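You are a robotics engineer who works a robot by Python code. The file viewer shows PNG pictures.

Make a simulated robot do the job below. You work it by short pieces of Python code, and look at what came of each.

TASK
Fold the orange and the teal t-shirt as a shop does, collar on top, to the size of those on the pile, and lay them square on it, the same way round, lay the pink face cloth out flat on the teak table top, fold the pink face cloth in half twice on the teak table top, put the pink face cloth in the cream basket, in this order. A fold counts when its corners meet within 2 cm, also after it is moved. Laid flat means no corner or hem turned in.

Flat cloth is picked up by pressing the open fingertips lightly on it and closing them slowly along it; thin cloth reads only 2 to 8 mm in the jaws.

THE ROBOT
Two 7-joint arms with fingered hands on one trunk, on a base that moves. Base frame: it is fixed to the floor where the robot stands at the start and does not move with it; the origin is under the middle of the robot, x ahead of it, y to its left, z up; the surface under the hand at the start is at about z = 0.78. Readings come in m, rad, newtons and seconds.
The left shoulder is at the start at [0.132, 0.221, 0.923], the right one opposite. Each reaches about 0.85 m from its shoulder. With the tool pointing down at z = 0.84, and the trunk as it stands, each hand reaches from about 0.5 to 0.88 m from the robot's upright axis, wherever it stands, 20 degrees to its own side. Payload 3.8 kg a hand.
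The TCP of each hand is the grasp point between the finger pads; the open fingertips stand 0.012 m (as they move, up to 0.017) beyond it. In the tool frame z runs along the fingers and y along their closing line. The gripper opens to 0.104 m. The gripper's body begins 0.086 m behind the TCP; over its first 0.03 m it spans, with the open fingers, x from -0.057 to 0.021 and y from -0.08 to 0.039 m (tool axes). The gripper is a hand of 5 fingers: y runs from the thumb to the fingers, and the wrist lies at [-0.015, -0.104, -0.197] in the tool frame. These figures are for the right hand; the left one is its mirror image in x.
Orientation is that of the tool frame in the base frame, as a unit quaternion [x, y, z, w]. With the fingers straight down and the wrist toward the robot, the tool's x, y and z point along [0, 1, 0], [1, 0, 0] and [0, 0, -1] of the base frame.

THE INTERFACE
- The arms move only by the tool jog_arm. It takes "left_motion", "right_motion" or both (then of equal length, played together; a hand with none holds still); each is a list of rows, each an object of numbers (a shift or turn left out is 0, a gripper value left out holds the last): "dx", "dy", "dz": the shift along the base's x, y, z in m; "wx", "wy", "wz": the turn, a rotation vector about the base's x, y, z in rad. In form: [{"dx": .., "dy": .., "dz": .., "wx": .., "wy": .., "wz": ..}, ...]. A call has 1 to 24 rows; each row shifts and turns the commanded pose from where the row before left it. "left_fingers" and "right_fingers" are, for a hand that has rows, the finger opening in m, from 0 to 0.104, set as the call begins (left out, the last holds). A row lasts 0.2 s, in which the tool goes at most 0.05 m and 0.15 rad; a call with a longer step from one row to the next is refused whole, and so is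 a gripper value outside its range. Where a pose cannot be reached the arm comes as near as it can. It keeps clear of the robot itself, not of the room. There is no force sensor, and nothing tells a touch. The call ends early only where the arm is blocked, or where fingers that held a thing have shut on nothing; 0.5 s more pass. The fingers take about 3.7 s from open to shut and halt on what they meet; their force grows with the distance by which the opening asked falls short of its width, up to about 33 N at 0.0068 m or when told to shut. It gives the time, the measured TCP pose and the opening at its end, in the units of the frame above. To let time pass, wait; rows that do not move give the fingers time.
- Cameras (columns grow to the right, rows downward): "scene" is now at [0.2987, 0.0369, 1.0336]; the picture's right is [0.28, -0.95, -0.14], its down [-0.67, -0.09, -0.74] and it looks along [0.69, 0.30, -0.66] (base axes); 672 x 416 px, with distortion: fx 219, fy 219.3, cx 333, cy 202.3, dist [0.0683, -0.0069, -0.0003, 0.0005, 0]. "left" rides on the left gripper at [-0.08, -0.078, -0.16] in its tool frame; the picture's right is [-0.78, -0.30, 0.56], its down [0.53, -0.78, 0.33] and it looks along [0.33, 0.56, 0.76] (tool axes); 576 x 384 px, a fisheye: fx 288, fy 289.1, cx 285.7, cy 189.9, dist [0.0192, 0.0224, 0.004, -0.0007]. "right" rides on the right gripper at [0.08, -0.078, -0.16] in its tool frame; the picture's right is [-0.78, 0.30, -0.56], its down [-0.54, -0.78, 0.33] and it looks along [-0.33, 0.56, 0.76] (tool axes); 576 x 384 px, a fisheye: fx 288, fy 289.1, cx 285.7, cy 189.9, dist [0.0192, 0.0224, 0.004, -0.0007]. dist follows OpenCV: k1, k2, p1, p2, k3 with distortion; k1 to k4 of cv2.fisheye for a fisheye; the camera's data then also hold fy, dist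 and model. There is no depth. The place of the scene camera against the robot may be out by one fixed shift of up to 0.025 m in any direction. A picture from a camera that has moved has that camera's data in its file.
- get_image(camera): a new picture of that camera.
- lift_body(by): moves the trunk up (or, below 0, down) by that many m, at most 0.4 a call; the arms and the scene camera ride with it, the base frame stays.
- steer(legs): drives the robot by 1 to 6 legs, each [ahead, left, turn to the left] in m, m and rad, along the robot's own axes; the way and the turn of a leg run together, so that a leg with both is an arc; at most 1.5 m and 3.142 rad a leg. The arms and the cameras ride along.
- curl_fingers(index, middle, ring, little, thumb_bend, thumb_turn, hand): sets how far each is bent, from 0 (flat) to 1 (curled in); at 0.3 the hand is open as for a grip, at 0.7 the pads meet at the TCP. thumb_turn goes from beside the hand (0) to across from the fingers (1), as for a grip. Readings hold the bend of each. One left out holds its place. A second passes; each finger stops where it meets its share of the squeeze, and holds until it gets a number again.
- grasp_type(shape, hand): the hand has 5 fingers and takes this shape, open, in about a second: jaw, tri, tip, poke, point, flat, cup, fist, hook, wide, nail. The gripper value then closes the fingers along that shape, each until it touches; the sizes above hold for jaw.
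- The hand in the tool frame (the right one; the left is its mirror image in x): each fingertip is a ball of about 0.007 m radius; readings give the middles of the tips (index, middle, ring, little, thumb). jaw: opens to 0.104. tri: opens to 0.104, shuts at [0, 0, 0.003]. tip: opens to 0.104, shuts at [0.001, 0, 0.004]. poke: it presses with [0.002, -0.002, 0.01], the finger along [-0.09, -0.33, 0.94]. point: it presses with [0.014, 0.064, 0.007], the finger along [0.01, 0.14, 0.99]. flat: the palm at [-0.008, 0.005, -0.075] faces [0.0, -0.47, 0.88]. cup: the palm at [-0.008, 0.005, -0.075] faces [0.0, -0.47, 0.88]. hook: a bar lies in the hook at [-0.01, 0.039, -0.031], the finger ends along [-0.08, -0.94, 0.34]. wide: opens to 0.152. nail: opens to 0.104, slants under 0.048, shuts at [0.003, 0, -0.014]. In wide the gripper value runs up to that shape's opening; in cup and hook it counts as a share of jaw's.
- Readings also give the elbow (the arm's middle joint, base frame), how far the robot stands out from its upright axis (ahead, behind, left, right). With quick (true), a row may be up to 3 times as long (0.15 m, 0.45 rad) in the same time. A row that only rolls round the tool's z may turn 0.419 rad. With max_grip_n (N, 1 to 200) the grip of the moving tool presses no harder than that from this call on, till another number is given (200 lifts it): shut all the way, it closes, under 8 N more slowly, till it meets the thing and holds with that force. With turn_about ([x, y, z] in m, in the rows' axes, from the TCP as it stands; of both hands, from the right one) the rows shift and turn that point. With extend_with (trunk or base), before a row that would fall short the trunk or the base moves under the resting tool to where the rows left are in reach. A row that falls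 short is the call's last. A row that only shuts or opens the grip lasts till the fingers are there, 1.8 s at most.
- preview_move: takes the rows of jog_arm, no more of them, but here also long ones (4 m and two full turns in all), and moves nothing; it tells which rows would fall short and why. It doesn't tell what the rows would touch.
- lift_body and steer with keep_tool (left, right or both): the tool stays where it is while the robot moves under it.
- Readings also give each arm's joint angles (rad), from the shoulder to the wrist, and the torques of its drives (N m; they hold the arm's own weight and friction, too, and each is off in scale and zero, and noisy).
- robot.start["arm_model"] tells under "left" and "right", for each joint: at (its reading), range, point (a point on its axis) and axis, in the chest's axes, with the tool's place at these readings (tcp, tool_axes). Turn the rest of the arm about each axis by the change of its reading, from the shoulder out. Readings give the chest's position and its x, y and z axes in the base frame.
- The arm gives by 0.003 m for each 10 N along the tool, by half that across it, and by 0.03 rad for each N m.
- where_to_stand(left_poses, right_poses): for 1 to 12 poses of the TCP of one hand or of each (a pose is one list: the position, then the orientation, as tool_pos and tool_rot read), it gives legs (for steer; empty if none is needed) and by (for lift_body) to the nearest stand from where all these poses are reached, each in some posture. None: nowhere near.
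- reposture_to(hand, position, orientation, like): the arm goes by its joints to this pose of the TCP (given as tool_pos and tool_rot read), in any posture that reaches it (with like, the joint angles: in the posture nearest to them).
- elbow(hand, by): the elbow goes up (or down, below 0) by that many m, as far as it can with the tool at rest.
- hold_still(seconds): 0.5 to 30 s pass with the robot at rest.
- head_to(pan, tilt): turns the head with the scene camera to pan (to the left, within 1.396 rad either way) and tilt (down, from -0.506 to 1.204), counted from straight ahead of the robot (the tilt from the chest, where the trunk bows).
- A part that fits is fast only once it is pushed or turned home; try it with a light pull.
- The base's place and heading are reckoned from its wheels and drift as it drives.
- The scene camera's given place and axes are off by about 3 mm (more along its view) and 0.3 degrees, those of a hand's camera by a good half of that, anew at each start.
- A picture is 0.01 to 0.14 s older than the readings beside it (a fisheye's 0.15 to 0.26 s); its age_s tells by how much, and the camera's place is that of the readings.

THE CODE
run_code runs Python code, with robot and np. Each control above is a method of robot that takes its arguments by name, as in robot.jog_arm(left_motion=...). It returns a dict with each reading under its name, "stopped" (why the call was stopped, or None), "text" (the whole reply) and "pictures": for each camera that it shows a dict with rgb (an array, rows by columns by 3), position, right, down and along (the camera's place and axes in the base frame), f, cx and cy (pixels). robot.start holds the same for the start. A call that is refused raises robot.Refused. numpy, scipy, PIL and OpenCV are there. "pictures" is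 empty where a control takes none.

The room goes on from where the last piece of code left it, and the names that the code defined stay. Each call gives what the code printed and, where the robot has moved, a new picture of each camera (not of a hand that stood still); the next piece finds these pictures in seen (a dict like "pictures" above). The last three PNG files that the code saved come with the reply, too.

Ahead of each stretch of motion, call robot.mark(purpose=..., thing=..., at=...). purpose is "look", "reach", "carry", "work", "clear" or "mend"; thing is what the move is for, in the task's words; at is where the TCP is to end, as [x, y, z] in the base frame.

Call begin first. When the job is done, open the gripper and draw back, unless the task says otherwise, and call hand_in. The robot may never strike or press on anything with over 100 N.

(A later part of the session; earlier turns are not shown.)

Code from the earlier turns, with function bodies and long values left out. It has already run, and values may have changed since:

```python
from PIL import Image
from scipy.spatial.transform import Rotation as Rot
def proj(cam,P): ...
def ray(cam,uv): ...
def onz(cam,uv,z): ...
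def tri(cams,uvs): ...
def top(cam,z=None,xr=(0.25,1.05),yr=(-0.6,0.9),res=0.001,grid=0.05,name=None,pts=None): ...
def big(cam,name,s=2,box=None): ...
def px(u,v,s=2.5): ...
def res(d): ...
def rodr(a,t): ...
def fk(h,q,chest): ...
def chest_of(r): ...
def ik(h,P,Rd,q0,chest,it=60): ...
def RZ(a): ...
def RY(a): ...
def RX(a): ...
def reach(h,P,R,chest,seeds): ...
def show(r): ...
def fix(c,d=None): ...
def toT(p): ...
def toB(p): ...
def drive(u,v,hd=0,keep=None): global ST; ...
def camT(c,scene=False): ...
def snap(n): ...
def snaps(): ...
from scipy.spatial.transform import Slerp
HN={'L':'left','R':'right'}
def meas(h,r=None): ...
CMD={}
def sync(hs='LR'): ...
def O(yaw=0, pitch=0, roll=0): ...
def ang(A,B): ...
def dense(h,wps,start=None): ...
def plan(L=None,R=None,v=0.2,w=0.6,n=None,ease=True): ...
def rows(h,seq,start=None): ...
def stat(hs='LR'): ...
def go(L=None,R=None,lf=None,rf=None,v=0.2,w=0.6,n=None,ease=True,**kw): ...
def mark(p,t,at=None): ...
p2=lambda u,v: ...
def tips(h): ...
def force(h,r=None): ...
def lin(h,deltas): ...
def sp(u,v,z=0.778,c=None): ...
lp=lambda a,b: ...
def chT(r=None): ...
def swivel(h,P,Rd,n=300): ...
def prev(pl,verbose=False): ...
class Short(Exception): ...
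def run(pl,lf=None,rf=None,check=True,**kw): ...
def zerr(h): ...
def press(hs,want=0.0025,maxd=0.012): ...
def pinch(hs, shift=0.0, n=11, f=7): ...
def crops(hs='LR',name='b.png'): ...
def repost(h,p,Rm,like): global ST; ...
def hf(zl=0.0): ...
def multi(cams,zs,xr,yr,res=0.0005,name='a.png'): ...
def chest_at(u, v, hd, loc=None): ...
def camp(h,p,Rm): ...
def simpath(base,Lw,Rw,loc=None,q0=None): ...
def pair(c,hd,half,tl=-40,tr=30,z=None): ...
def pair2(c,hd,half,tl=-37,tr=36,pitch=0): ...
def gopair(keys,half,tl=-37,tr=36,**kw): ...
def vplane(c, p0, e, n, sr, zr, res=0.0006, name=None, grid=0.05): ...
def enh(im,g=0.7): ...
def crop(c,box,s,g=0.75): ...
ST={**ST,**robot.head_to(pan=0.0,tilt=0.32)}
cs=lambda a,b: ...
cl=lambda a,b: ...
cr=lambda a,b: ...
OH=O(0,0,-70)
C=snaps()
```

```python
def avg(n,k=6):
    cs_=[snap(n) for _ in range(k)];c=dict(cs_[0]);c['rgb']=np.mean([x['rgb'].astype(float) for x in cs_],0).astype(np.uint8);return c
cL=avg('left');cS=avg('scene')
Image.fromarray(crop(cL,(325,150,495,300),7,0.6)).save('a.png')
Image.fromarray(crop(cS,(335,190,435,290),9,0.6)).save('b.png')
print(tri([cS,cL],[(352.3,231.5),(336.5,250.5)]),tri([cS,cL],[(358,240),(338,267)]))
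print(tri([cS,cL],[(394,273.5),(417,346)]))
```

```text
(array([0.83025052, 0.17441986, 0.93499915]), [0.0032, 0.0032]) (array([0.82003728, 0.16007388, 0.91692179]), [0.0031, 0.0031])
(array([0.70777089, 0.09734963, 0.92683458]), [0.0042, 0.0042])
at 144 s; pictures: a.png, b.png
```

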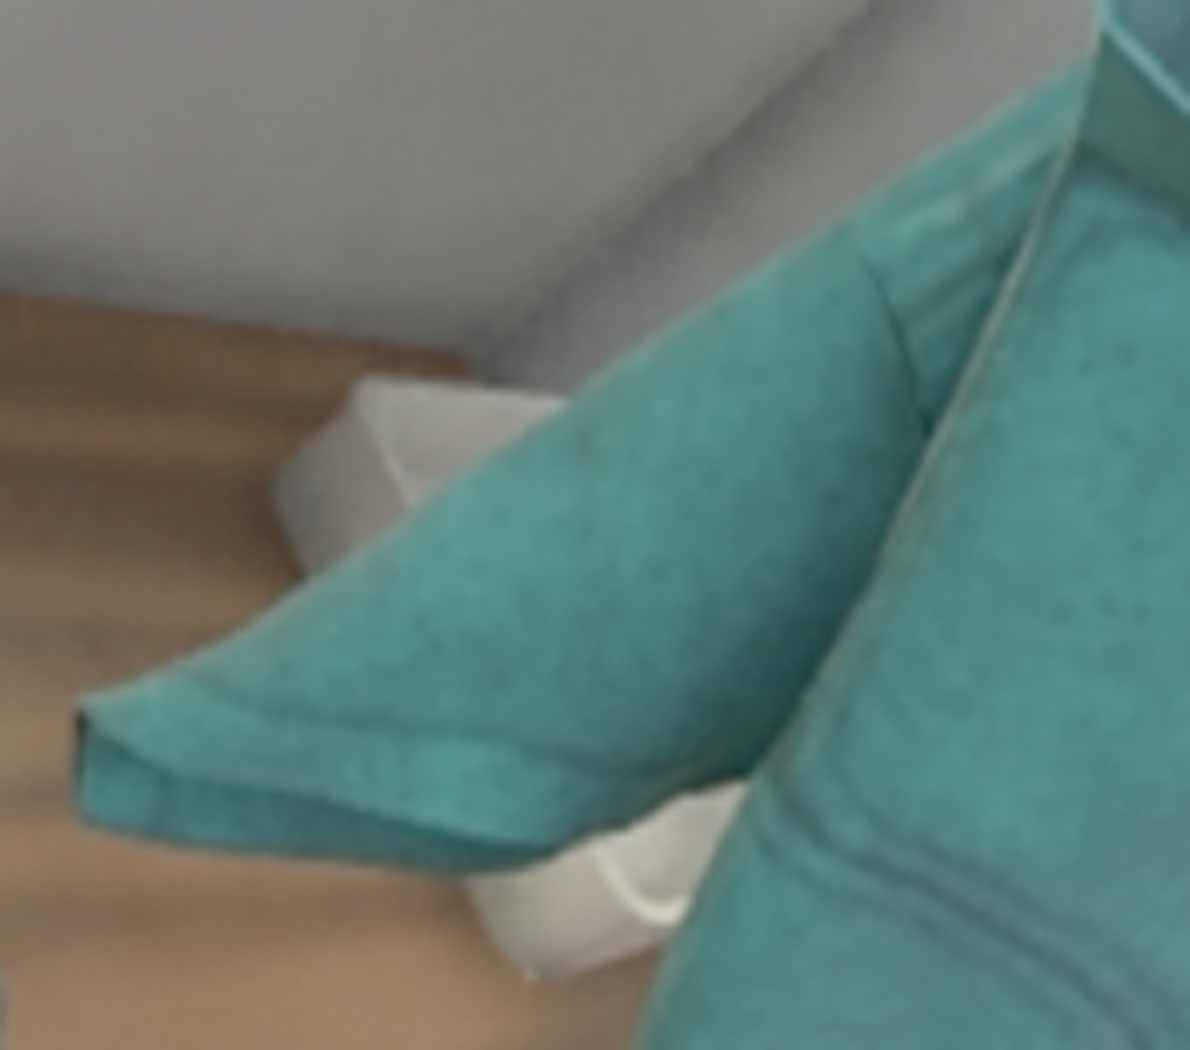

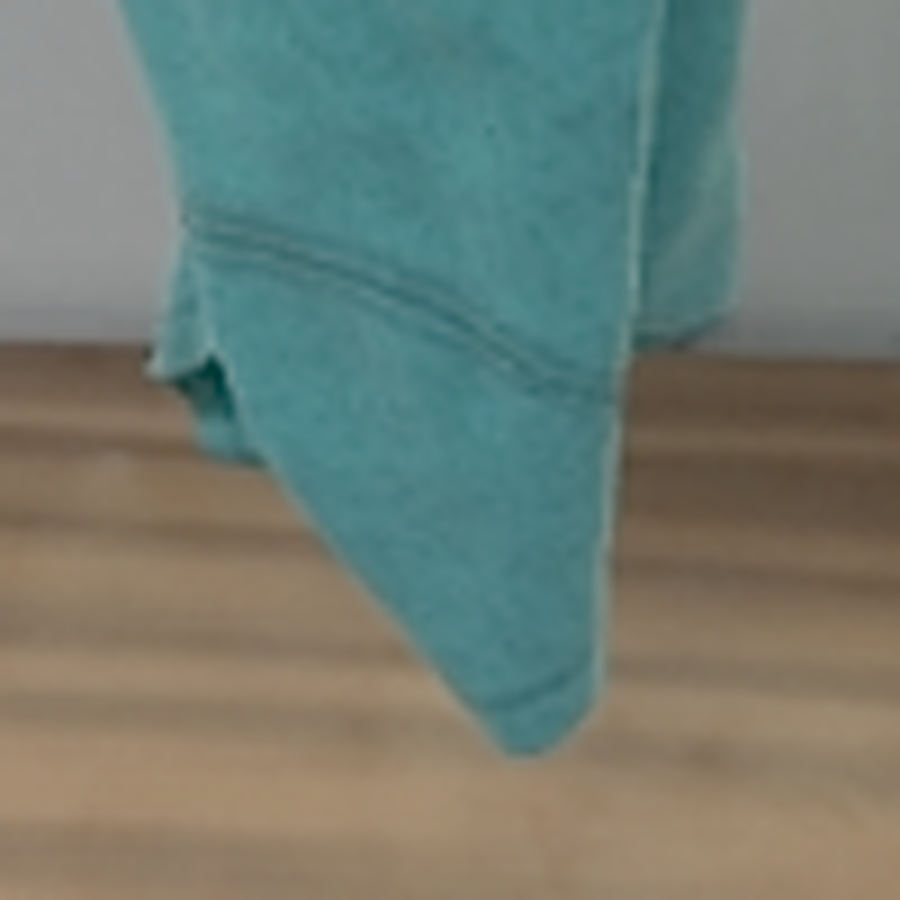

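```python
go(L=[([0.822,0.20,0.935],O(0,0,-82)),([0.822,0.147,0.927],O(0,0,-85))],lf=0.04,v=0.1)
crops('L',name='c.png')
run({'L':lin('L',[[0,0,0]]*9)},lf=0,max_grip_n=10,check=False)
print(ST['left_fingertips'])
crops('L',name='a.png')
```

```text
L [0.8223 0.1469 0.9271] err mm [ 0.3 -0.1  0.1] deg 0.1 gap 0.0407 elb [0.43 0.51 0.92] q [ 0.94  0.36 -0.81  1.32  1.84 -0.38  0.42] tq [15.2, -0.07, 5.44, 5.4, 0.23, 0.58, -0.05]
L [0.8221 0.147  0.9275] err mm [ 0.1 -0.   0.5] deg 0.1 gap 0.0 elb [0.43 0.51 0.92] q [ 0.94  0.36 -0.82  1.33  1.84 -0.38  0.43] tq [14.59, -0.37, 5.62, 5.17, 0.29, 0.51, -0.05]
[[-0.0077, 0.0017, 0.0046], [0.0116, 0.0014, 0.0047], [0.0276, -0.0008, 0.0003], [0.0426, 0.0019, -0.0135], [-0.0004, -0.0099, 0.0036]]
at 150 s; pictures: scene, left, c.png, a.png
```

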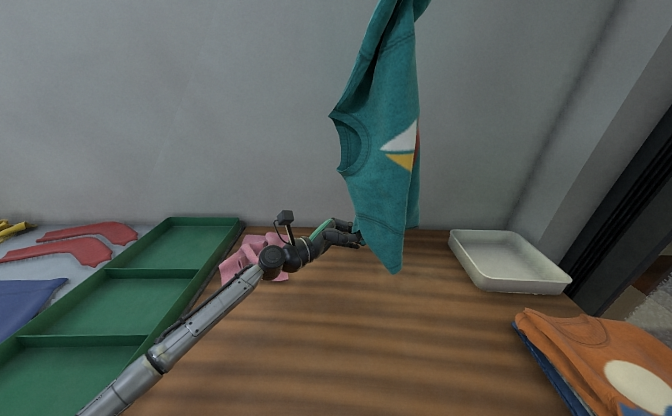

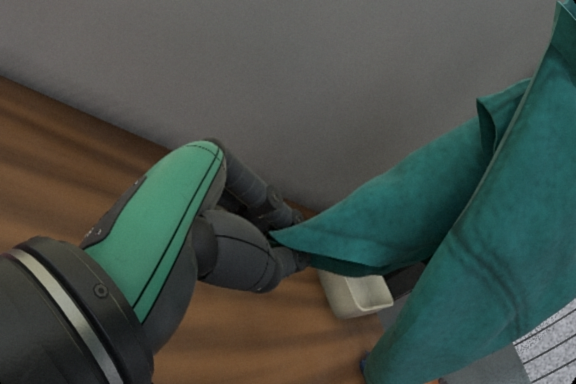

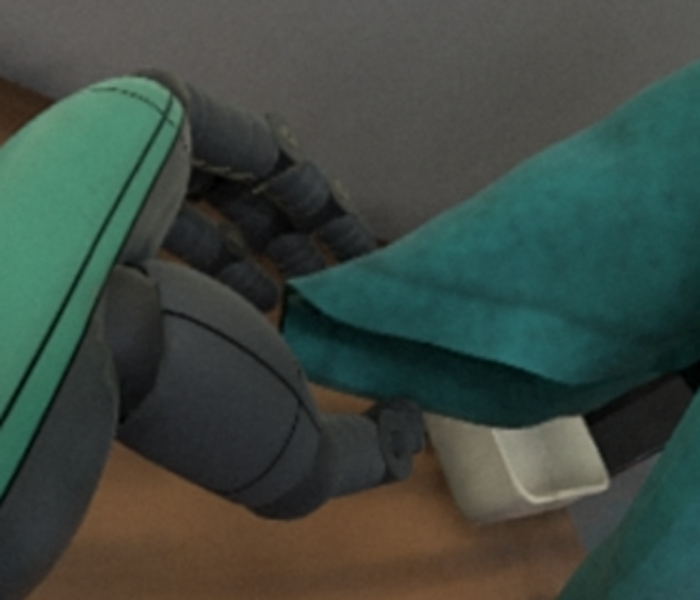

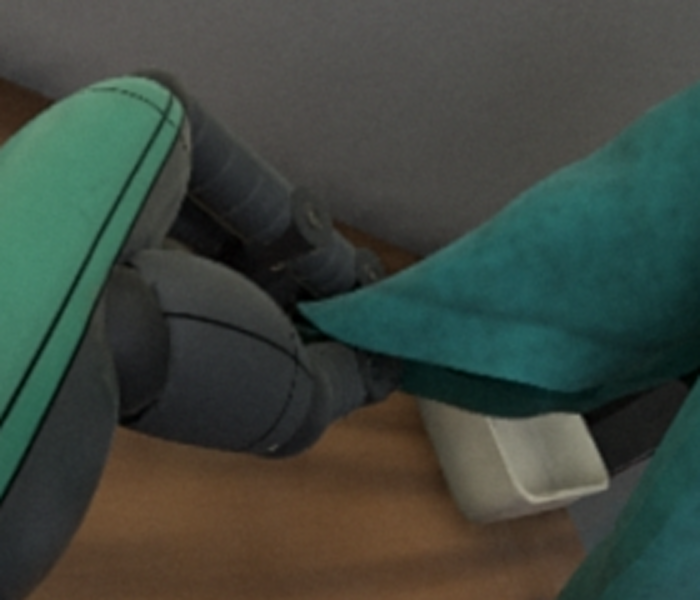

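```python
mark('work','teal t-shirt',[0.74,0.22,1.36])
go(L=[([0.80,0.25,1.05],O(0,5,-70)),([0.76,0.28,1.22],O(0,15,-50)),([0.74,0.24,1.36],O(0,25,-35))],R=[([0.75,0.04,1.32],O(55,50)),([0.73,-0.04,1.2],O(50,40)),([0.72,-0.06,1.08],O(45,30))],v=0.2,w=0.5)
print(ST['left_fingertips'])
```

```text
L [0.74   0.2409 1.36  ] err mm [0.  0.9 0. ] deg 0.1 gap 0.0 elb [0.47 0.56 1.21] q [ 2.1   0.55 -0.94  1.49  1.28 -1.29  1.04] tq [13.03, -0.07, 6.18, -0.68, -0.57, 1.11, 0.03]
R [ 0.72   -0.059   1.0798] err mm [ 0.   1.  -0.2] deg 0.1 gap 0.0 elb [ 0.3  -0.31  1.1 ] q [ 1.04  1.46 -0.55  1.9   2.07 -0.79 -0.48] tq [12.95, 4.66, 7.96, -0.37, 0.29, 1.25, 0.1]
[[-0.0077, 0.0017, 0.0046], [0.0116, 0.0014, 0.0047], [0.0276, -0.0008, 0.0003], [0.0426, 0.0019, -0.0135], [-0.0005, -0.0084, 0.0031]]
at 153 s; pictures: scene, right, left
```

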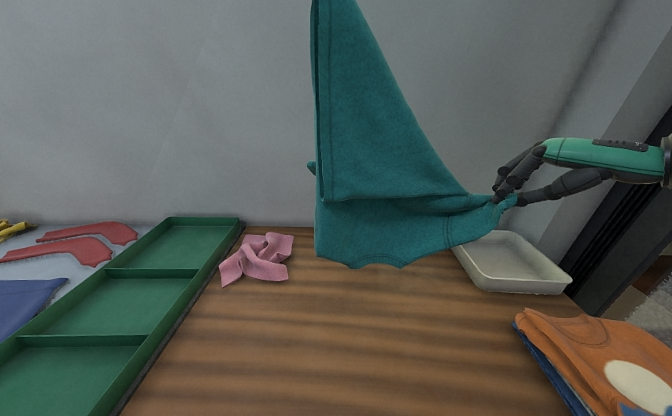

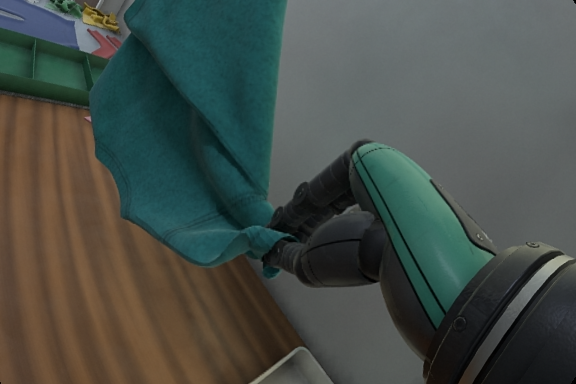

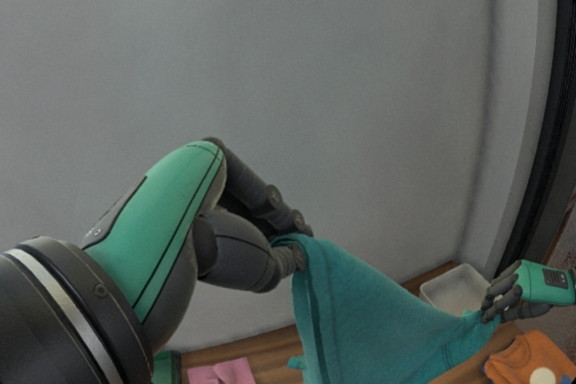

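```python
mark('reach','teal t-shirt',[0.70,0.21,1.04])
go(R=[([0.70,0.03,1.0],O(45,25))],v=0.15)
pl=plan(R=[([0.66,0.02,1.03],O(25,10,35)),([0.64,0.03,1.06],O(5,0,65))],v=0.12)
pl['R']=[CMD['R']]+pl['R']
run(pl,rf=0.06,hold=3)
C=snaps()
Image.fromarray(crop(C['scene'],(230,0,500,330),3.3)).save('a.png')
big(C['right'],'b.png',2)
```

```text
R [0.6995 0.0306 1.0003] err mm [-0.5  0.6  0.3] deg 0.2 gap 0.0 elb [ 0.33 -0.3   1.07] q [ 1.01  1.35 -0.69  2.13  1.58 -0.7  -0.07] tq [11.85, 4.41, 7.59, 0.74, 0.18, 1.57, 0.01]
R [0.6402 0.03   1.0593] err mm [ 0.2 -0.  -0.7] deg 0.2 gap 0.0589 elb [ 0.26 -0.31  1.13] q [ 0.89  1.68 -0.67  2.18  2.5  -0.51  0.38] tq [9.64, 4.86, 7.46, -0.77, 0.34, 0.87, -0.04]
at 159 s; pictures: scene, right, a.png, b.png
```

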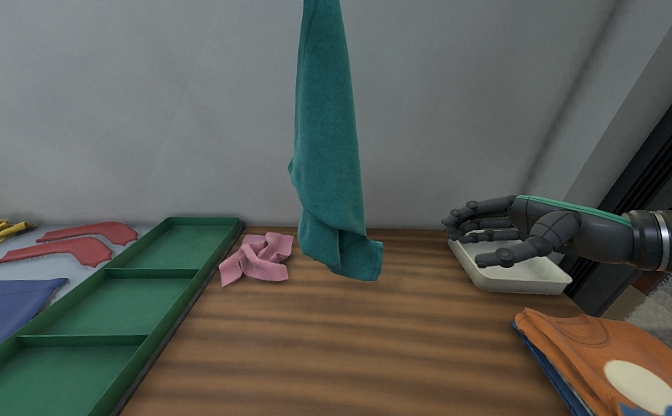

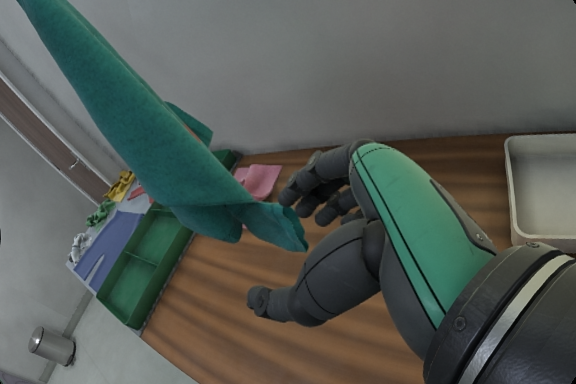

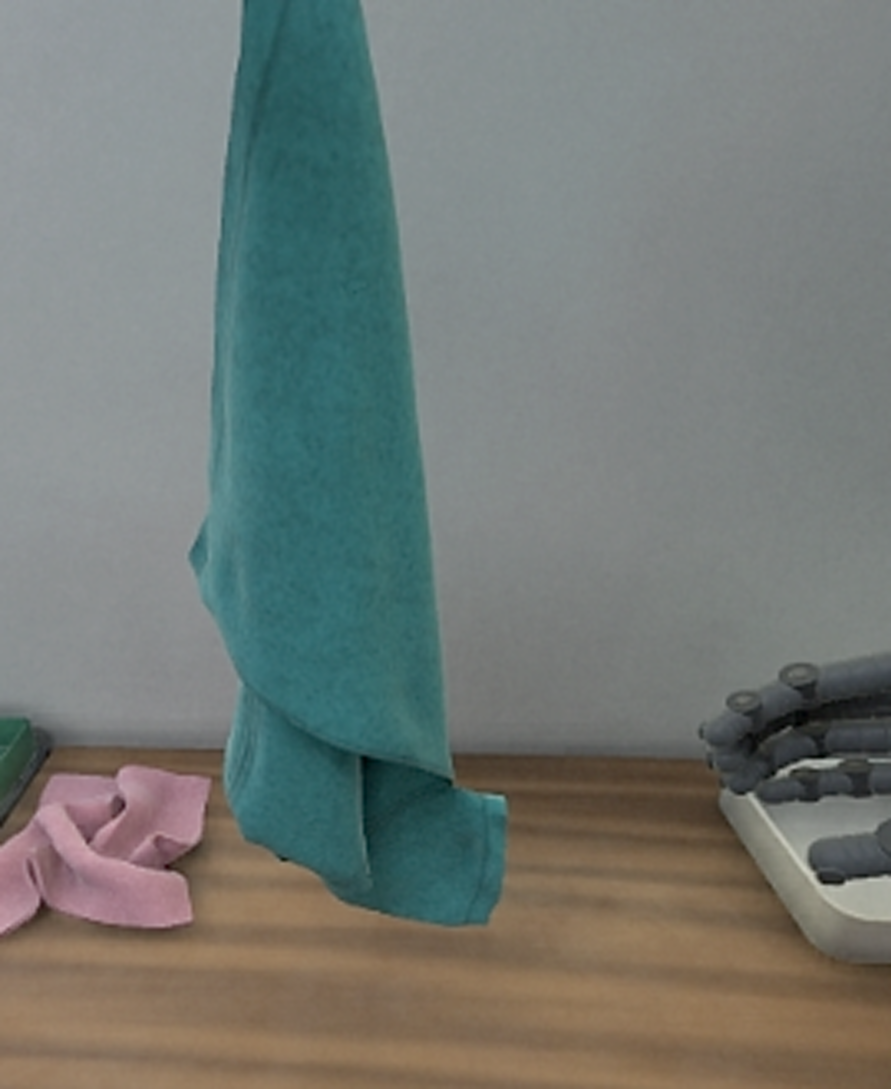

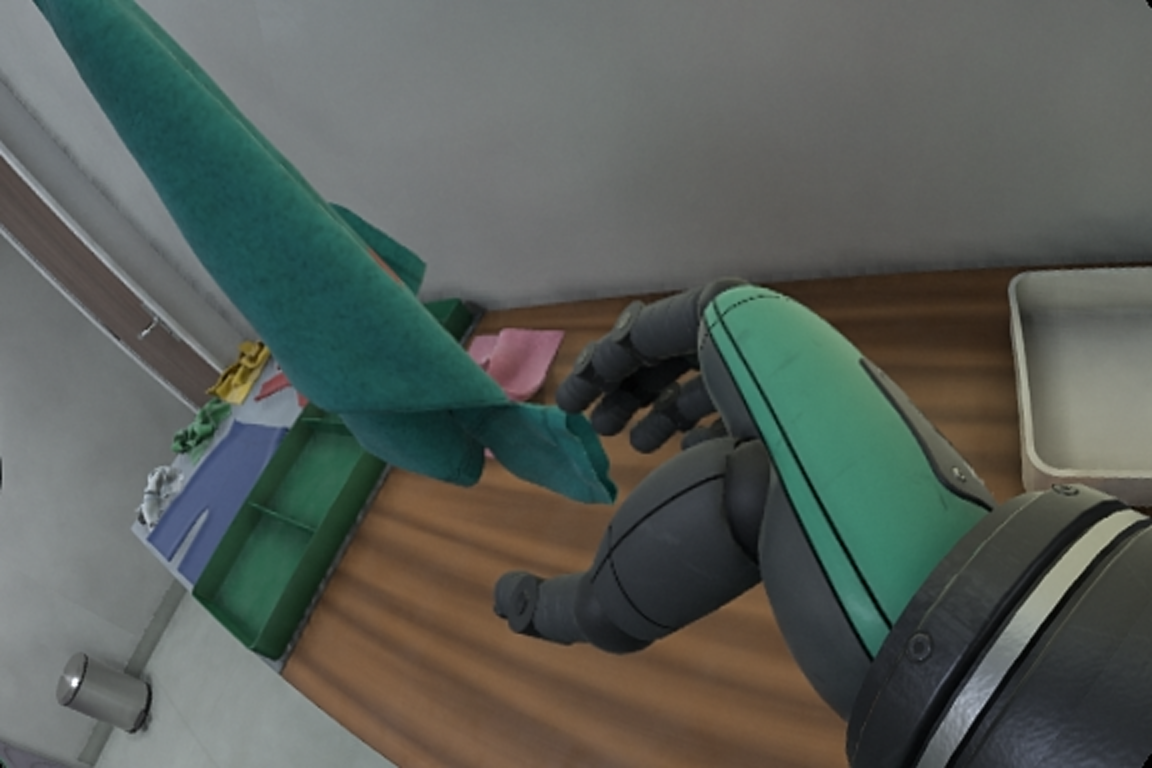

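```python
cL=avg('left');cS=avg('scene')
Image.fromarray(crop(cL,(200,200,420,384),5,0.6)).save('a.png')
Image.fromarray(crop(cS,(270,60,390,290),5,0.6)).save('b.png')
```

```text
at 161 s; pictures: a.png, b.png
```

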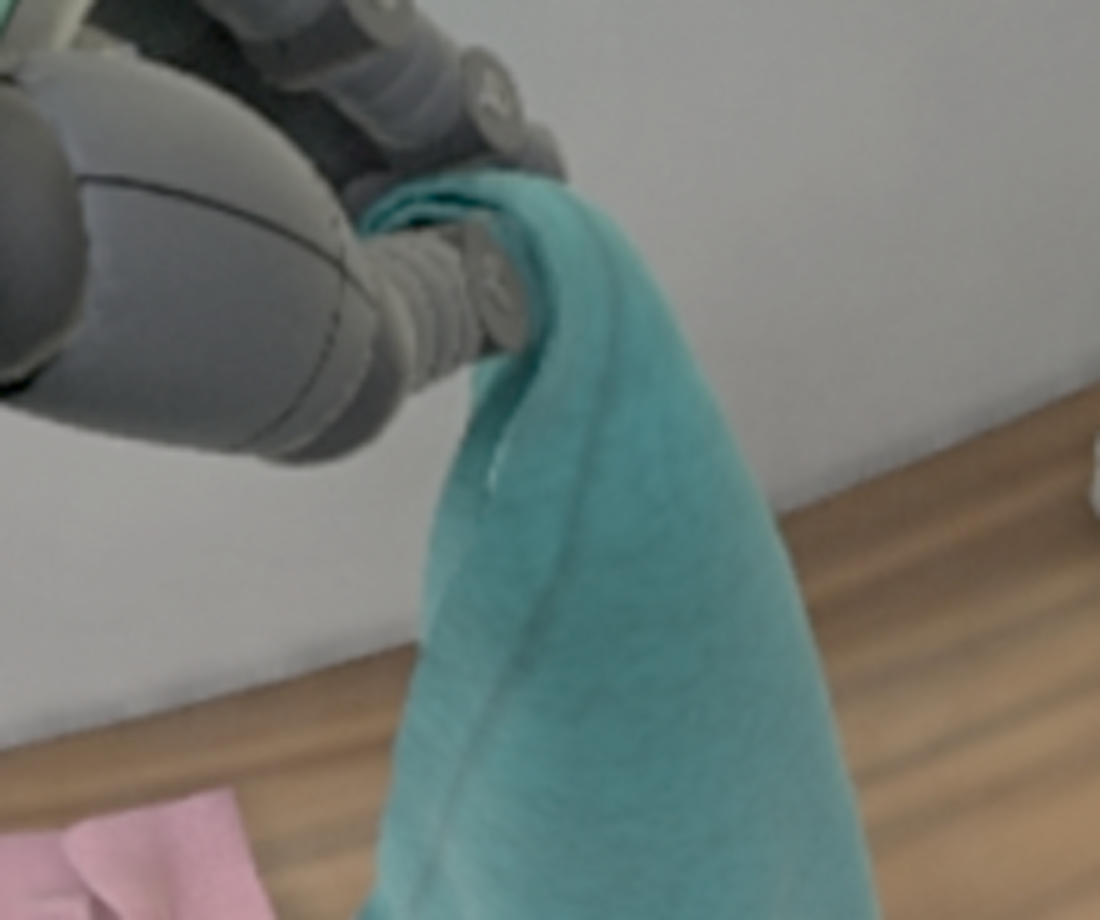

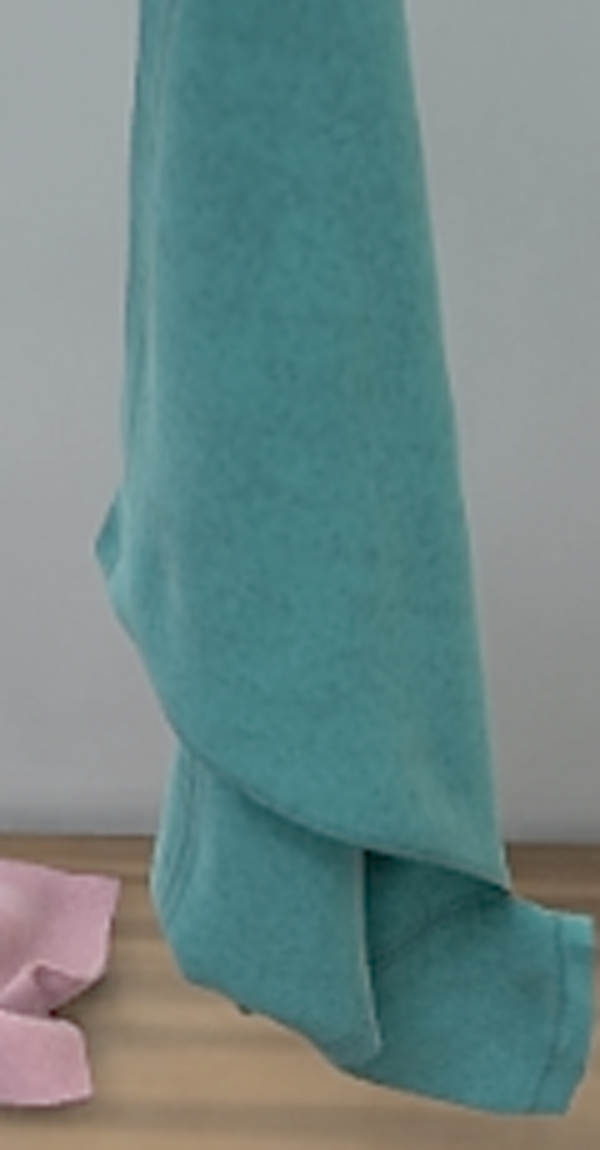

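```python
base=(0.171,0.199,1.52)
for P in ([0.72,0.28,1.34],[0.66,0.32,1.33],[0.62,0.36,1.32]):
  for o in [(0,20,25),(30,25,10),(30,40,20),(50,30,0),(60,20,0),(20,45,40),(70,20,-20)]:
    q=np.array(ST['left_joint angles']);R1=O(*o)
    for s in np.linspace(0.2,1,5):
        Rm=Slerp([0,1],Rot.from_matrix([CMD['L'][1],R1]))(s).as_matrix()
        q,e,pt=ik('left',CMD['L'][0]*(1-s)+np.array(P)*s,Rm,q,chT(),60)
    print(P,o,'e%.3f'%e,q.round(2),pt[3].round(2),pt[5].round(2))
```

```text
[0.72, 0.28, 1.34] (0, 20, 25) e0.000 [ 2.47  0.23 -1.37  1.25  1.05 -1.84  0.67] [0.44 0.46 1.3 ] [0.56 0.21 1.48]
[0.72, 0.28, 1.34] (30, 25, 10) e0.000 [ 2.62  0.11 -1.65  1.09  1.18 -1.91  1.12] [0.42 0.43 1.33] [0.58 0.17 1.47]
[0.72, 0.28, 1.34] (30, 40, 20) e0.000 [ 2.65  0.05 -1.77  1.21  1.01 -1.96  1.16] [0.42 0.41 1.33] [0.57 0.13 1.42]
[0.72, 0.28, 1.34] (50, 30, 0) e0.000 [ 2.75 -0.02 -1.92  1.01  1.35 -1.92  1.41] [0.4  0.39 1.35] [0.59 0.14 1.46]
[0.72, 0.28, 1.34] (60, 20, 0) e0.000 [ 2.71 -0.26 -2.16  0.52  1.62 -1.98  1.28] [0.41 0.33 1.32] [0.62 0.14 1.49]
[0.72, 0.28, 1.34] (20, 45, 40) e0.000 [ 2.68 -0.04 -1.93  1.21  0.97 -1.96  1.04] [0.41 0.39 1.33] [0.58 0.11 1.38]
[0.72, 0.28, 1.34] (70, 20, -20) e0.000 [ 2.73 -0.   -1.89  0.98  1.42 -1.97  1.79] [0.4  0.4  1.35] [0.59 0.16 1.47]
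[0.66, 0.32, 1.33] (0, 20, 25) e0.000 [ 2.48  0.44 -1.3   1.57  1.11 -1.97  0.75] [0.43 0.52 1.3 ] [0.5  0.25 1.47]
[0.66, 0.32, 1.33] (30, 25, 10) e0.000 [ 2.85  0.32 -1.81  1.47  1.44 -1.88  1.27] [0.37 0.49 1.36] [0.52 0.21 1.46]
[0.66, 0.32, 1.33] (30, 40, 20) e0.000 [ 2.92  0.21 -1.96  1.57  1.31 -1.91  1.33] [0.35 0.46 1.37] [0.51 0.17 1.41]
[0.66, 0.32, 1.33] (50, 30, 0) e0.000 [ 2.89  0.21 -1.92  1.42  1.45 -1.97  1.55] [0.36 0.46 1.37] [0.53 0.18 1.45]
[0.66, 0.32, 1.33] (60, 20, 0) e0.012 [ 2.9   0.06 -2.09  1.13  1.69 -1.98  1.54] [0.36 0.42 1.37] [0.57 0.19 1.48]
[0.66, 0.32, 1.33] (20, 45, 40) e0.000 [ 2.93  0.11 -2.05  1.58  1.22 -1.95  1.21] [0.35 0.43 1.37] [0.52 0.15 1.37]
[0.66, 0.32, 1.33] (70, 20, -20) e0.000 [ 2.93  0.22 -1.97  1.39  1.6  -1.97  1.94] [0.35 0.46 1.37] [0.53 0.2  1.46]
[0.62, 0.36, 1.32] (0, 20, 25) e0.000 [ 2.65  0.63 -1.45  1.78  1.32 -1.91  0.82] [0.38 0.57 1.31] [0.46 0.29 1.46]
[0.62, 0.36, 1.32] (30, 25, 10) e0.000 [ 2.92  0.5  -1.82  1.69  1.48 -1.91  1.31] [0.34 0.54 1.35] [0.48 0.25 1.45]
[0.62, 0.36, 1.32] (30, 40, 20) e0.023 [ 2.87  0.44 -1.84  1.8   1.21 -1.98  1.32] [0.35 0.52 1.35] [0.48 0.22 1.4 ]
[0.62, 0.36, 1.32] (50, 30, 0) e0.028 [ 2.89  0.42 -1.87  1.66  1.4  -1.98  1.58] [0.35 0.52 1.36] [0.5  0.23 1.43]
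[0.62, 0.36, 1.32] (60, 20, 0) e0.035 [ 2.94  0.28 -2.03  1.42  1.65 -1.98  1.62] [0.35 0.48 1.37] [0.55 0.23 1.46]
[0.62, 0.36, 1.32] (20, 45, 40) e0.025 [ 2.94  0.31 -2.    1.8   1.15 -1.98  1.21] [0.35 0.49 1.37] [0.5  0.19 1.36]
[0.62, 0.36, 1.32] (70, 20, -20) e0.024 [ 2.94  0.43 -1.91  1.63  1.55 -1.98  1.99] [0.34 0.52 1.36] [0.5  0.25 1.45]
at 161 s; pictures: none, as the robot has not moved
```

```python
mark('work','teal t-shirt',[0.72,0.28,1.34])
go(L=[([0.72,0.28,1.34],O(30,22,10))],w=0.45)
robot.hold_still(seconds=1.0)
cS=avg('scene');cR=avg('right')
Image.fromarray(crop(cS,(220,40,420,310),4,0.6)).save('a.png')
Image.fromarray(crop(cR,(0,0,330,300),3.5,0.6)).save('b.png')
```

```text
L [0.7197 0.28   1.3403] err mm [-0.3  0.   0.3] deg 0.3 gap 0.0 elb [0.43 0.42 1.32] q [ 2.57  0.09 -1.55  1.04  1.12 -1.96  1.08] tq [12.58, 3.27, 3.76, -3.45, -1.09, 0.23, -0.02]
at 166 s; pictures: scene, left, a.png, b.png
```

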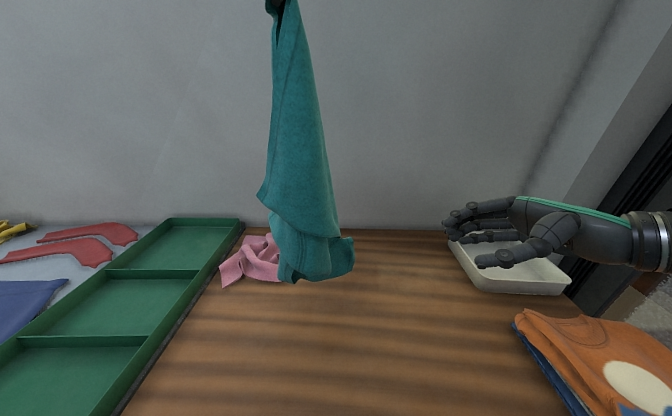

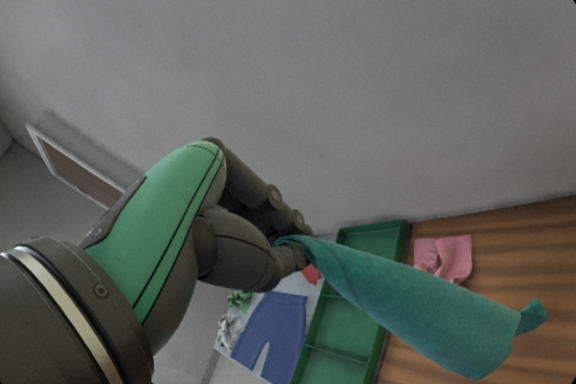

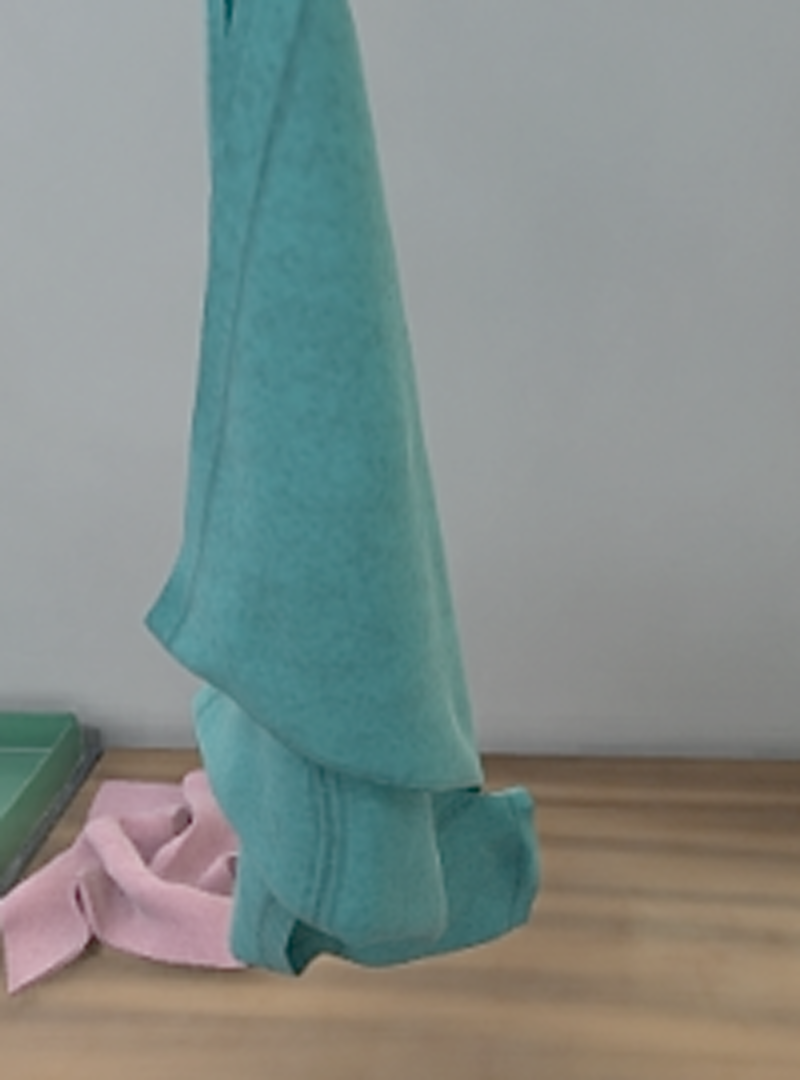

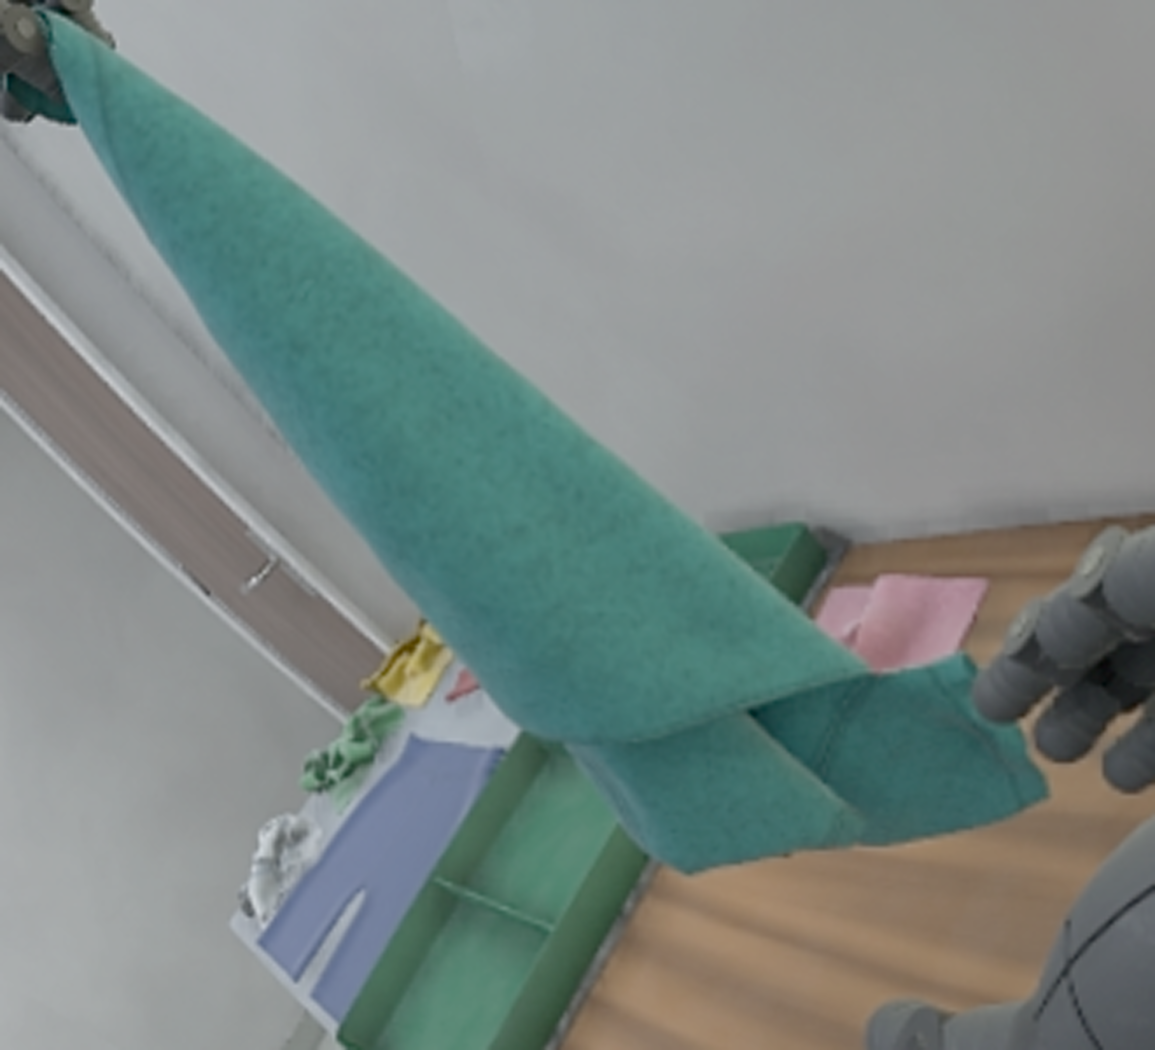

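```python
chB=chest_at(-0.12,0.17,0)
def track(h,P0_,R0_,wps,ch,q):
    out=[]
    for P,R1 in wps:
        for s in np.linspace(0.125,1,8):
            Rm=Slerp([0,1],Rot.from_matrix([R0_,R1]))(s).as_matrix()
            q,e,pt=ik(HN[h],np.array(P0_)*(1-s)+np.array(P)*s,Rm,q,ch,60)
        P0_,R0_=P,R1;out.append((e,q.copy(),pt))
    return out
p0=np.array([0.43,0.25,1.34])
for P in ([0.36,0.27,1.05],[0.36,0.32,0.98]):
  for o in [(90,22,10),(110,22,10),(110,5,10),(130,5,10),(130,-15,10),(110,-15,0)]:
    e,q,pt=track('L',p0,CMD['L'][1],[(P,O(60,20,10)),(P,O(*o))],chB,np.array(ST['left_joint angles']))[-1]
    print(P,o,'e%.3f'%e,q.round(2),pt[3].round(2),pt[5].round(2))
d=ray(cS,[(256.6,195.5)])[0]
for t in np.arange(0.38,0.52,0.02):
    P=cS['position']+d*t;print(P.round(3),np.linalg.norm(P-CMD['L'][0]).round(3),proj(cR,P).round(0))
```

```text
[0.36, 0.27, 1.05] (90, 22, 10) e0.000 [ 2.61 -0.26 -2.53  1.29  2.26 -1.98  2.28] [0.14 0.3  1.31] [0.38 0.1  1.19]
[0.36, 0.27, 1.05] (110, 22, 10) e0.051 [ 2.6  -0.17 -2.54  1.33  2.43 -1.98  2.56] [0.15 0.32 1.31] [0.39 0.13 1.19]
[0.36, 0.27, 1.05] (110, 5, 10) e0.000 [ 2.58 -0.08 -2.51  1.22  2.5  -1.97  2.5 ] [0.16 0.35 1.31] [0.42 0.16 1.24]
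[0.36, 0.27, 1.05] (130, 5, 10) e0.019 [ 2.56 -0.02 -2.54  1.21  2.67 -1.98  2.81] [0.16 0.37 1.3 ] [0.44 0.19 1.23]
[0.36, 0.27, 1.05] (130, -15, 10) e0.000 [ 2.62  0.24 -2.38  1.41  2.58 -1.76  2.88] [0.15 0.44 1.32] [0.41 0.24 1.27]
[0.36, 0.27, 1.05] (110, -15, 0) e0.000 [ 2.48  0.39 -2.03  1.57  2.14 -1.83  2.89] [0.16 0.48 1.29] [0.36 0.22 1.27]
[0.36, 0.32, 0.98] (90, 22, 10) e0.000 [ 2.43 -0.01 -2.41  1.48  2.02 -1.96  2.49] [0.18 0.37 1.28] [0.38 0.15 1.12]
[0.36, 0.32, 0.98] (110, 22, 10) e0.019 [ 2.42 -0.06 -2.54  1.33  2.29 -1.98  2.62] [0.19 0.35 1.27] [0.42 0.17 1.13]
[0.36, 0.32, 0.98] (110, 5, 10) e0.000 [ 2.35  0.23 -2.26  1.41  2.15 -1.97  2.7 ] [0.19 0.43 1.26] [0.42 0.21 1.17]
[0.36, 0.32, 0.98] (130, 5, 10) e0.000 [ 2.36  0.17 -2.39  1.27  2.41 -1.97  2.89] [0.19 0.42 1.26] [0.45 0.24 1.17]
[0.36, 0.32, 0.98] (130, -15, 10) e0.000 [ 2.46  0.46 -2.29  1.57  2.33 -1.69  2.95] [0.16 0.5  1.27] [0.41 0.29 1.2 ]
[0.36, 0.32, 0.98] (110, -15, 0) e0.000 [ 2.29  0.6  -1.97  1.74  1.91 -1.81  2.94] [0.17 0.53 1.23] [0.36 0.27 1.2 ]
[0.702 0.344 1.096] 0.253 [119. 167.]
[0.719 0.351 1.088] 0.262 [127. 163.]
[0.736 0.358 1.079] 0.273 [135. 159.]
[0.752 0.365 1.07 ] 0.284 [143. 156.]
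[0.769 0.372 1.062] 0.297 [150. 152.]
[0.785 0.379 1.053] 0.31 [157. 149.]
[0.802 0.386 1.045] 0.324 [163. 147.]
[0.819 0.393 1.036] 0.339 [169. 144.]
at 166 s; pictures: none, as the robot has not moved
```

```python
wp=[([0.56,0.14,1.0],O(25,0,10)),([0.56,0.35,1.03],O(40,0,-35)),([0.685,0.415,1.09],O(40,0,-75)),([0.735,0.355,1.08],O(40,0,-75)),([0.64,0.33,1.12],O(70,0,-55)),([0.62,0.15,1.2],O(95,10,-25)),([0.70,0.0,1.3],O(105,20,-10))]
for (e,q,pt),w in zip(track('R',*CMD['R'],wp,chT(),np.array(ST['right_joint angles'])),wp): print(w[0],'e%.3f'%e,q.round(2),pt[3].round(2),pt[5].round(2))
print(prev(plan(R=wp),True))
```

```text
[0.56, 0.14, 1.0] e0.000 [ 1.29  0.92 -0.79  2.45  1.23 -1.55  0.99] [ 0.43 -0.24  1.04] [0.49 0.05 1.19]
[0.56, 0.35, 1.03] e0.000 [ 1.88 -0.13 -1.38  1.81  0.88 -1.94  0.86] [0.52 0.05 1.15] [0.42 0.36 1.2 ]
[0.685, 0.415, 1.09] e0.036 [ 1.98 -0.37 -1.61  1.29  0.47 -1.8   0.29] [0.49 0.12 1.17] [0.48 0.45 1.16]
[0.735, 0.355, 1.08] e0.000 [ 1.88 -0.31 -1.58  1.22  0.34 -1.77  0.21] [0.5  0.1  1.14] [0.53 0.43 1.15]
[0.64, 0.33, 1.12] e0.000 [ 1.81  0.11 -1.21  1.94  0.67 -1.66  0.09] [ 0.53 -0.02  1.14] [0.46 0.28 1.25]
[0.62, 0.15, 1.2] e0.000 [ 1.58  0.59 -0.51  1.89  1.67 -1.61 -0.47] [ 0.5  -0.17  1.09] [0.56 0.01 1.36]
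[0.7, 0.0, 1.3] e0.000 [ 2.2   0.56 -1.06  0.64  2.32 -1.97 -1.12] [ 0.47 -0.15  1.24] [ 0.72 -0.16  1.45]
right hand would fall short: row 12, 13, 14 (row 12: joint 2 at its end (1 is at the shoulder); short by 0.013 m and 0.052 rad; another posture of the arm reaches the last pose; with extend_with the robot looks for a place from which the rows are in reach)
False
at 166 s; pictures: scene
```

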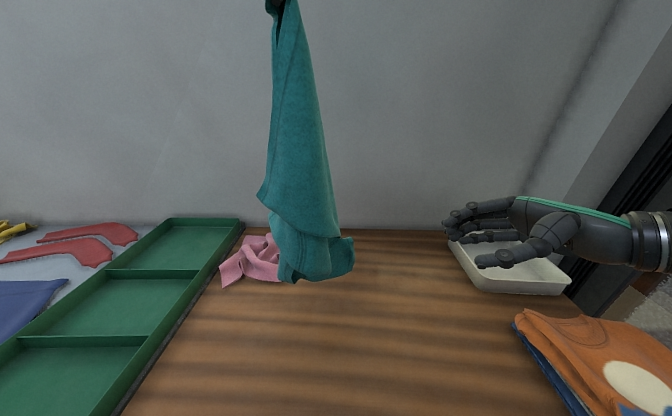

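```python
for P in ([0.72,0.28,1.31],[0.76,0.27,1.31],[0.74,0.24,1.31]):
  for o in [(70,20,-20),(80,20,-30),(90,15,-35),(100,10,-40),(80,5,-35),(90,30,-45)]:
    e,q,pt=track('L',*CMD['L'],[(P,O(*o))],chT(),np.array(ST['left_joint angles']))[-1]
    N=robot.preview_move(left_motion=rows('L',plan(L=[(P,O(*o))])['L']))['text']
    print(P,o,'e%.3f'%e,q.round(2),N[:22] if N.startswith('every') else N[28:110])
```

```text
[0.72, 0.28, 1.31] (70, 20, -20) e0.000 [ 2.72  0.05 -1.9   1.12  1.44 -1.96  1.91] every row is in reach

[0.72, 0.28, 1.31] (80, 20, -30) e0.000 [ 2.75  0.04 -1.95  1.18  1.45 -1.96  2.13] every row is in reach

[0.72, 0.28, 1.31] (90, 15, -35) e0.000 [ 2.79 -0.05 -2.07  1.09  1.6  -1.96  2.29] every row is in reach

[0.72, 0.28, 1.31] (100, 10, -40) e0.000 [ 2.82 -0.14 -2.2   0.99  1.75 -1.97  2.43] every row is in reach

[0.72, 0.28, 1.31] (80, 5, -35) e0.000 [ 2.66  0.18 -1.74  1.23  1.43 -1.97  2.29] every row is in reach

[0.72, 0.28, 1.31] (90, 30, -45) e0.000 [ 2.78  0.01 -2.03  1.36  1.31 -1.98  2.36] every row is in reach

[0.76, 0.27, 1.31] (70, 20, -20) e0.000 [ 2.56 -0.05 -1.77  0.87  1.21 -1.97  1.78] every row is in reach

[0.76, 0.27, 1.31] (80, 20, -30) e0.000 [ 2.59 -0.05 -1.84  0.94  1.24 -1.97  2.02] every row is in reach

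[0.76, 0.27, 1.31] (90, 15, -35) e0.000 [ 2.63 -0.14 -1.98  0.81  1.4  -1.98  2.16] every row is in reach

[0.76, 0.27, 1.31] (100, 10, -40) e0.000 [ 2.65 -0.26 -2.18  0.66  1.6  -1.97  2.29] every row is in reach

[0.76, 0.27, 1.31] (80, 5, -35) e0.000 [ 2.53  0.07 -1.65  1.    1.26 -1.97  2.18] every row is in reach

[0.76, 0.27, 1.31] (90, 30, -45) e0.000 [ 2.63 -0.05 -1.96  1.15  1.13 -1.98  2.26] every row is in reach

[0.74, 0.24, 1.31] (70, 20, -20) e0.000 [ 2.62 -0.13 -1.84  0.85  1.34 -1.98  1.82] every row is in reach

[0.74, 0.24, 1.31] (80, 20, -30) e0.000 [ 2.66 -0.13 -1.91  0.92  1.38 -1.98  2.06] every row is in reach

[0.74, 0.24, 1.31] (90, 15, -35) e0.000 [ 2.7  -0.23 -2.08  0.79  1.57 -1.97  2.19] every row is in reach

[0.74, 0.24, 1.31] (100, 10, -40) e0.000 [ 2.71 -0.36 -2.3   0.63  1.78 -1.97  2.3 ] row 12, 13 (row 12: the arm would meet the robot's body; short by 0.003 m and 0.08
[0.74, 0.24, 1.31] (80, 5, -35) e0.000 [ 2.6   0.01 -1.71  1.    1.37 -1.97  2.24] every row is in reach

[0.74, 0.24, 1.31] (90, 30, -45) e0.000 [ 2.7  -0.14 -2.01  1.12  1.27 -1.98  2.3 ] every row is in reach
at 166 s; pictures: scene
```

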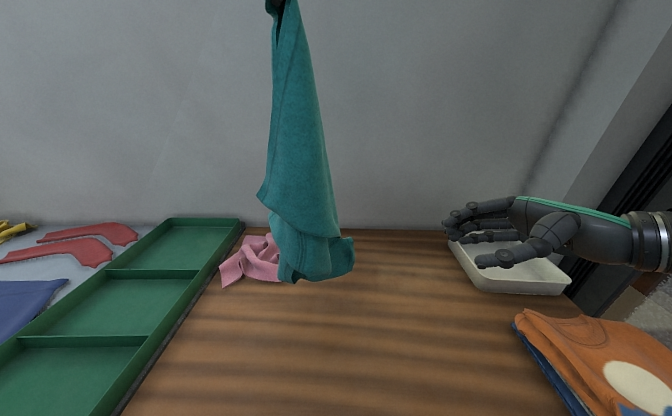

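```python
go(L=[([0.75,0.275,1.32],O(105,12,-45))],w=0.5,hold=4)
cS=avg('scene');cR=avg('right')
Image.fromarray(crop(cS,(220,40,420,310),4,0.6)).save('a.png')
Image.fromarray(crop(cR,(0,0,330,300),3.5,0.6)).save('b.png')
```

```text
L [0.7506 0.2749 1.3203] err mm [ 0.6 -0.1  0.3] deg 0.2 gap 0.0 elb [0.41 0.33 1.32] q [ 2.67 -0.25 -2.16  0.72  1.53 -2.02  2.38] tq [12.18, 5.74, 1.1, -5.32, -1.1, 0.06, -0.02]
at 170 s; pictures: scene, left, a.png, b.png
```

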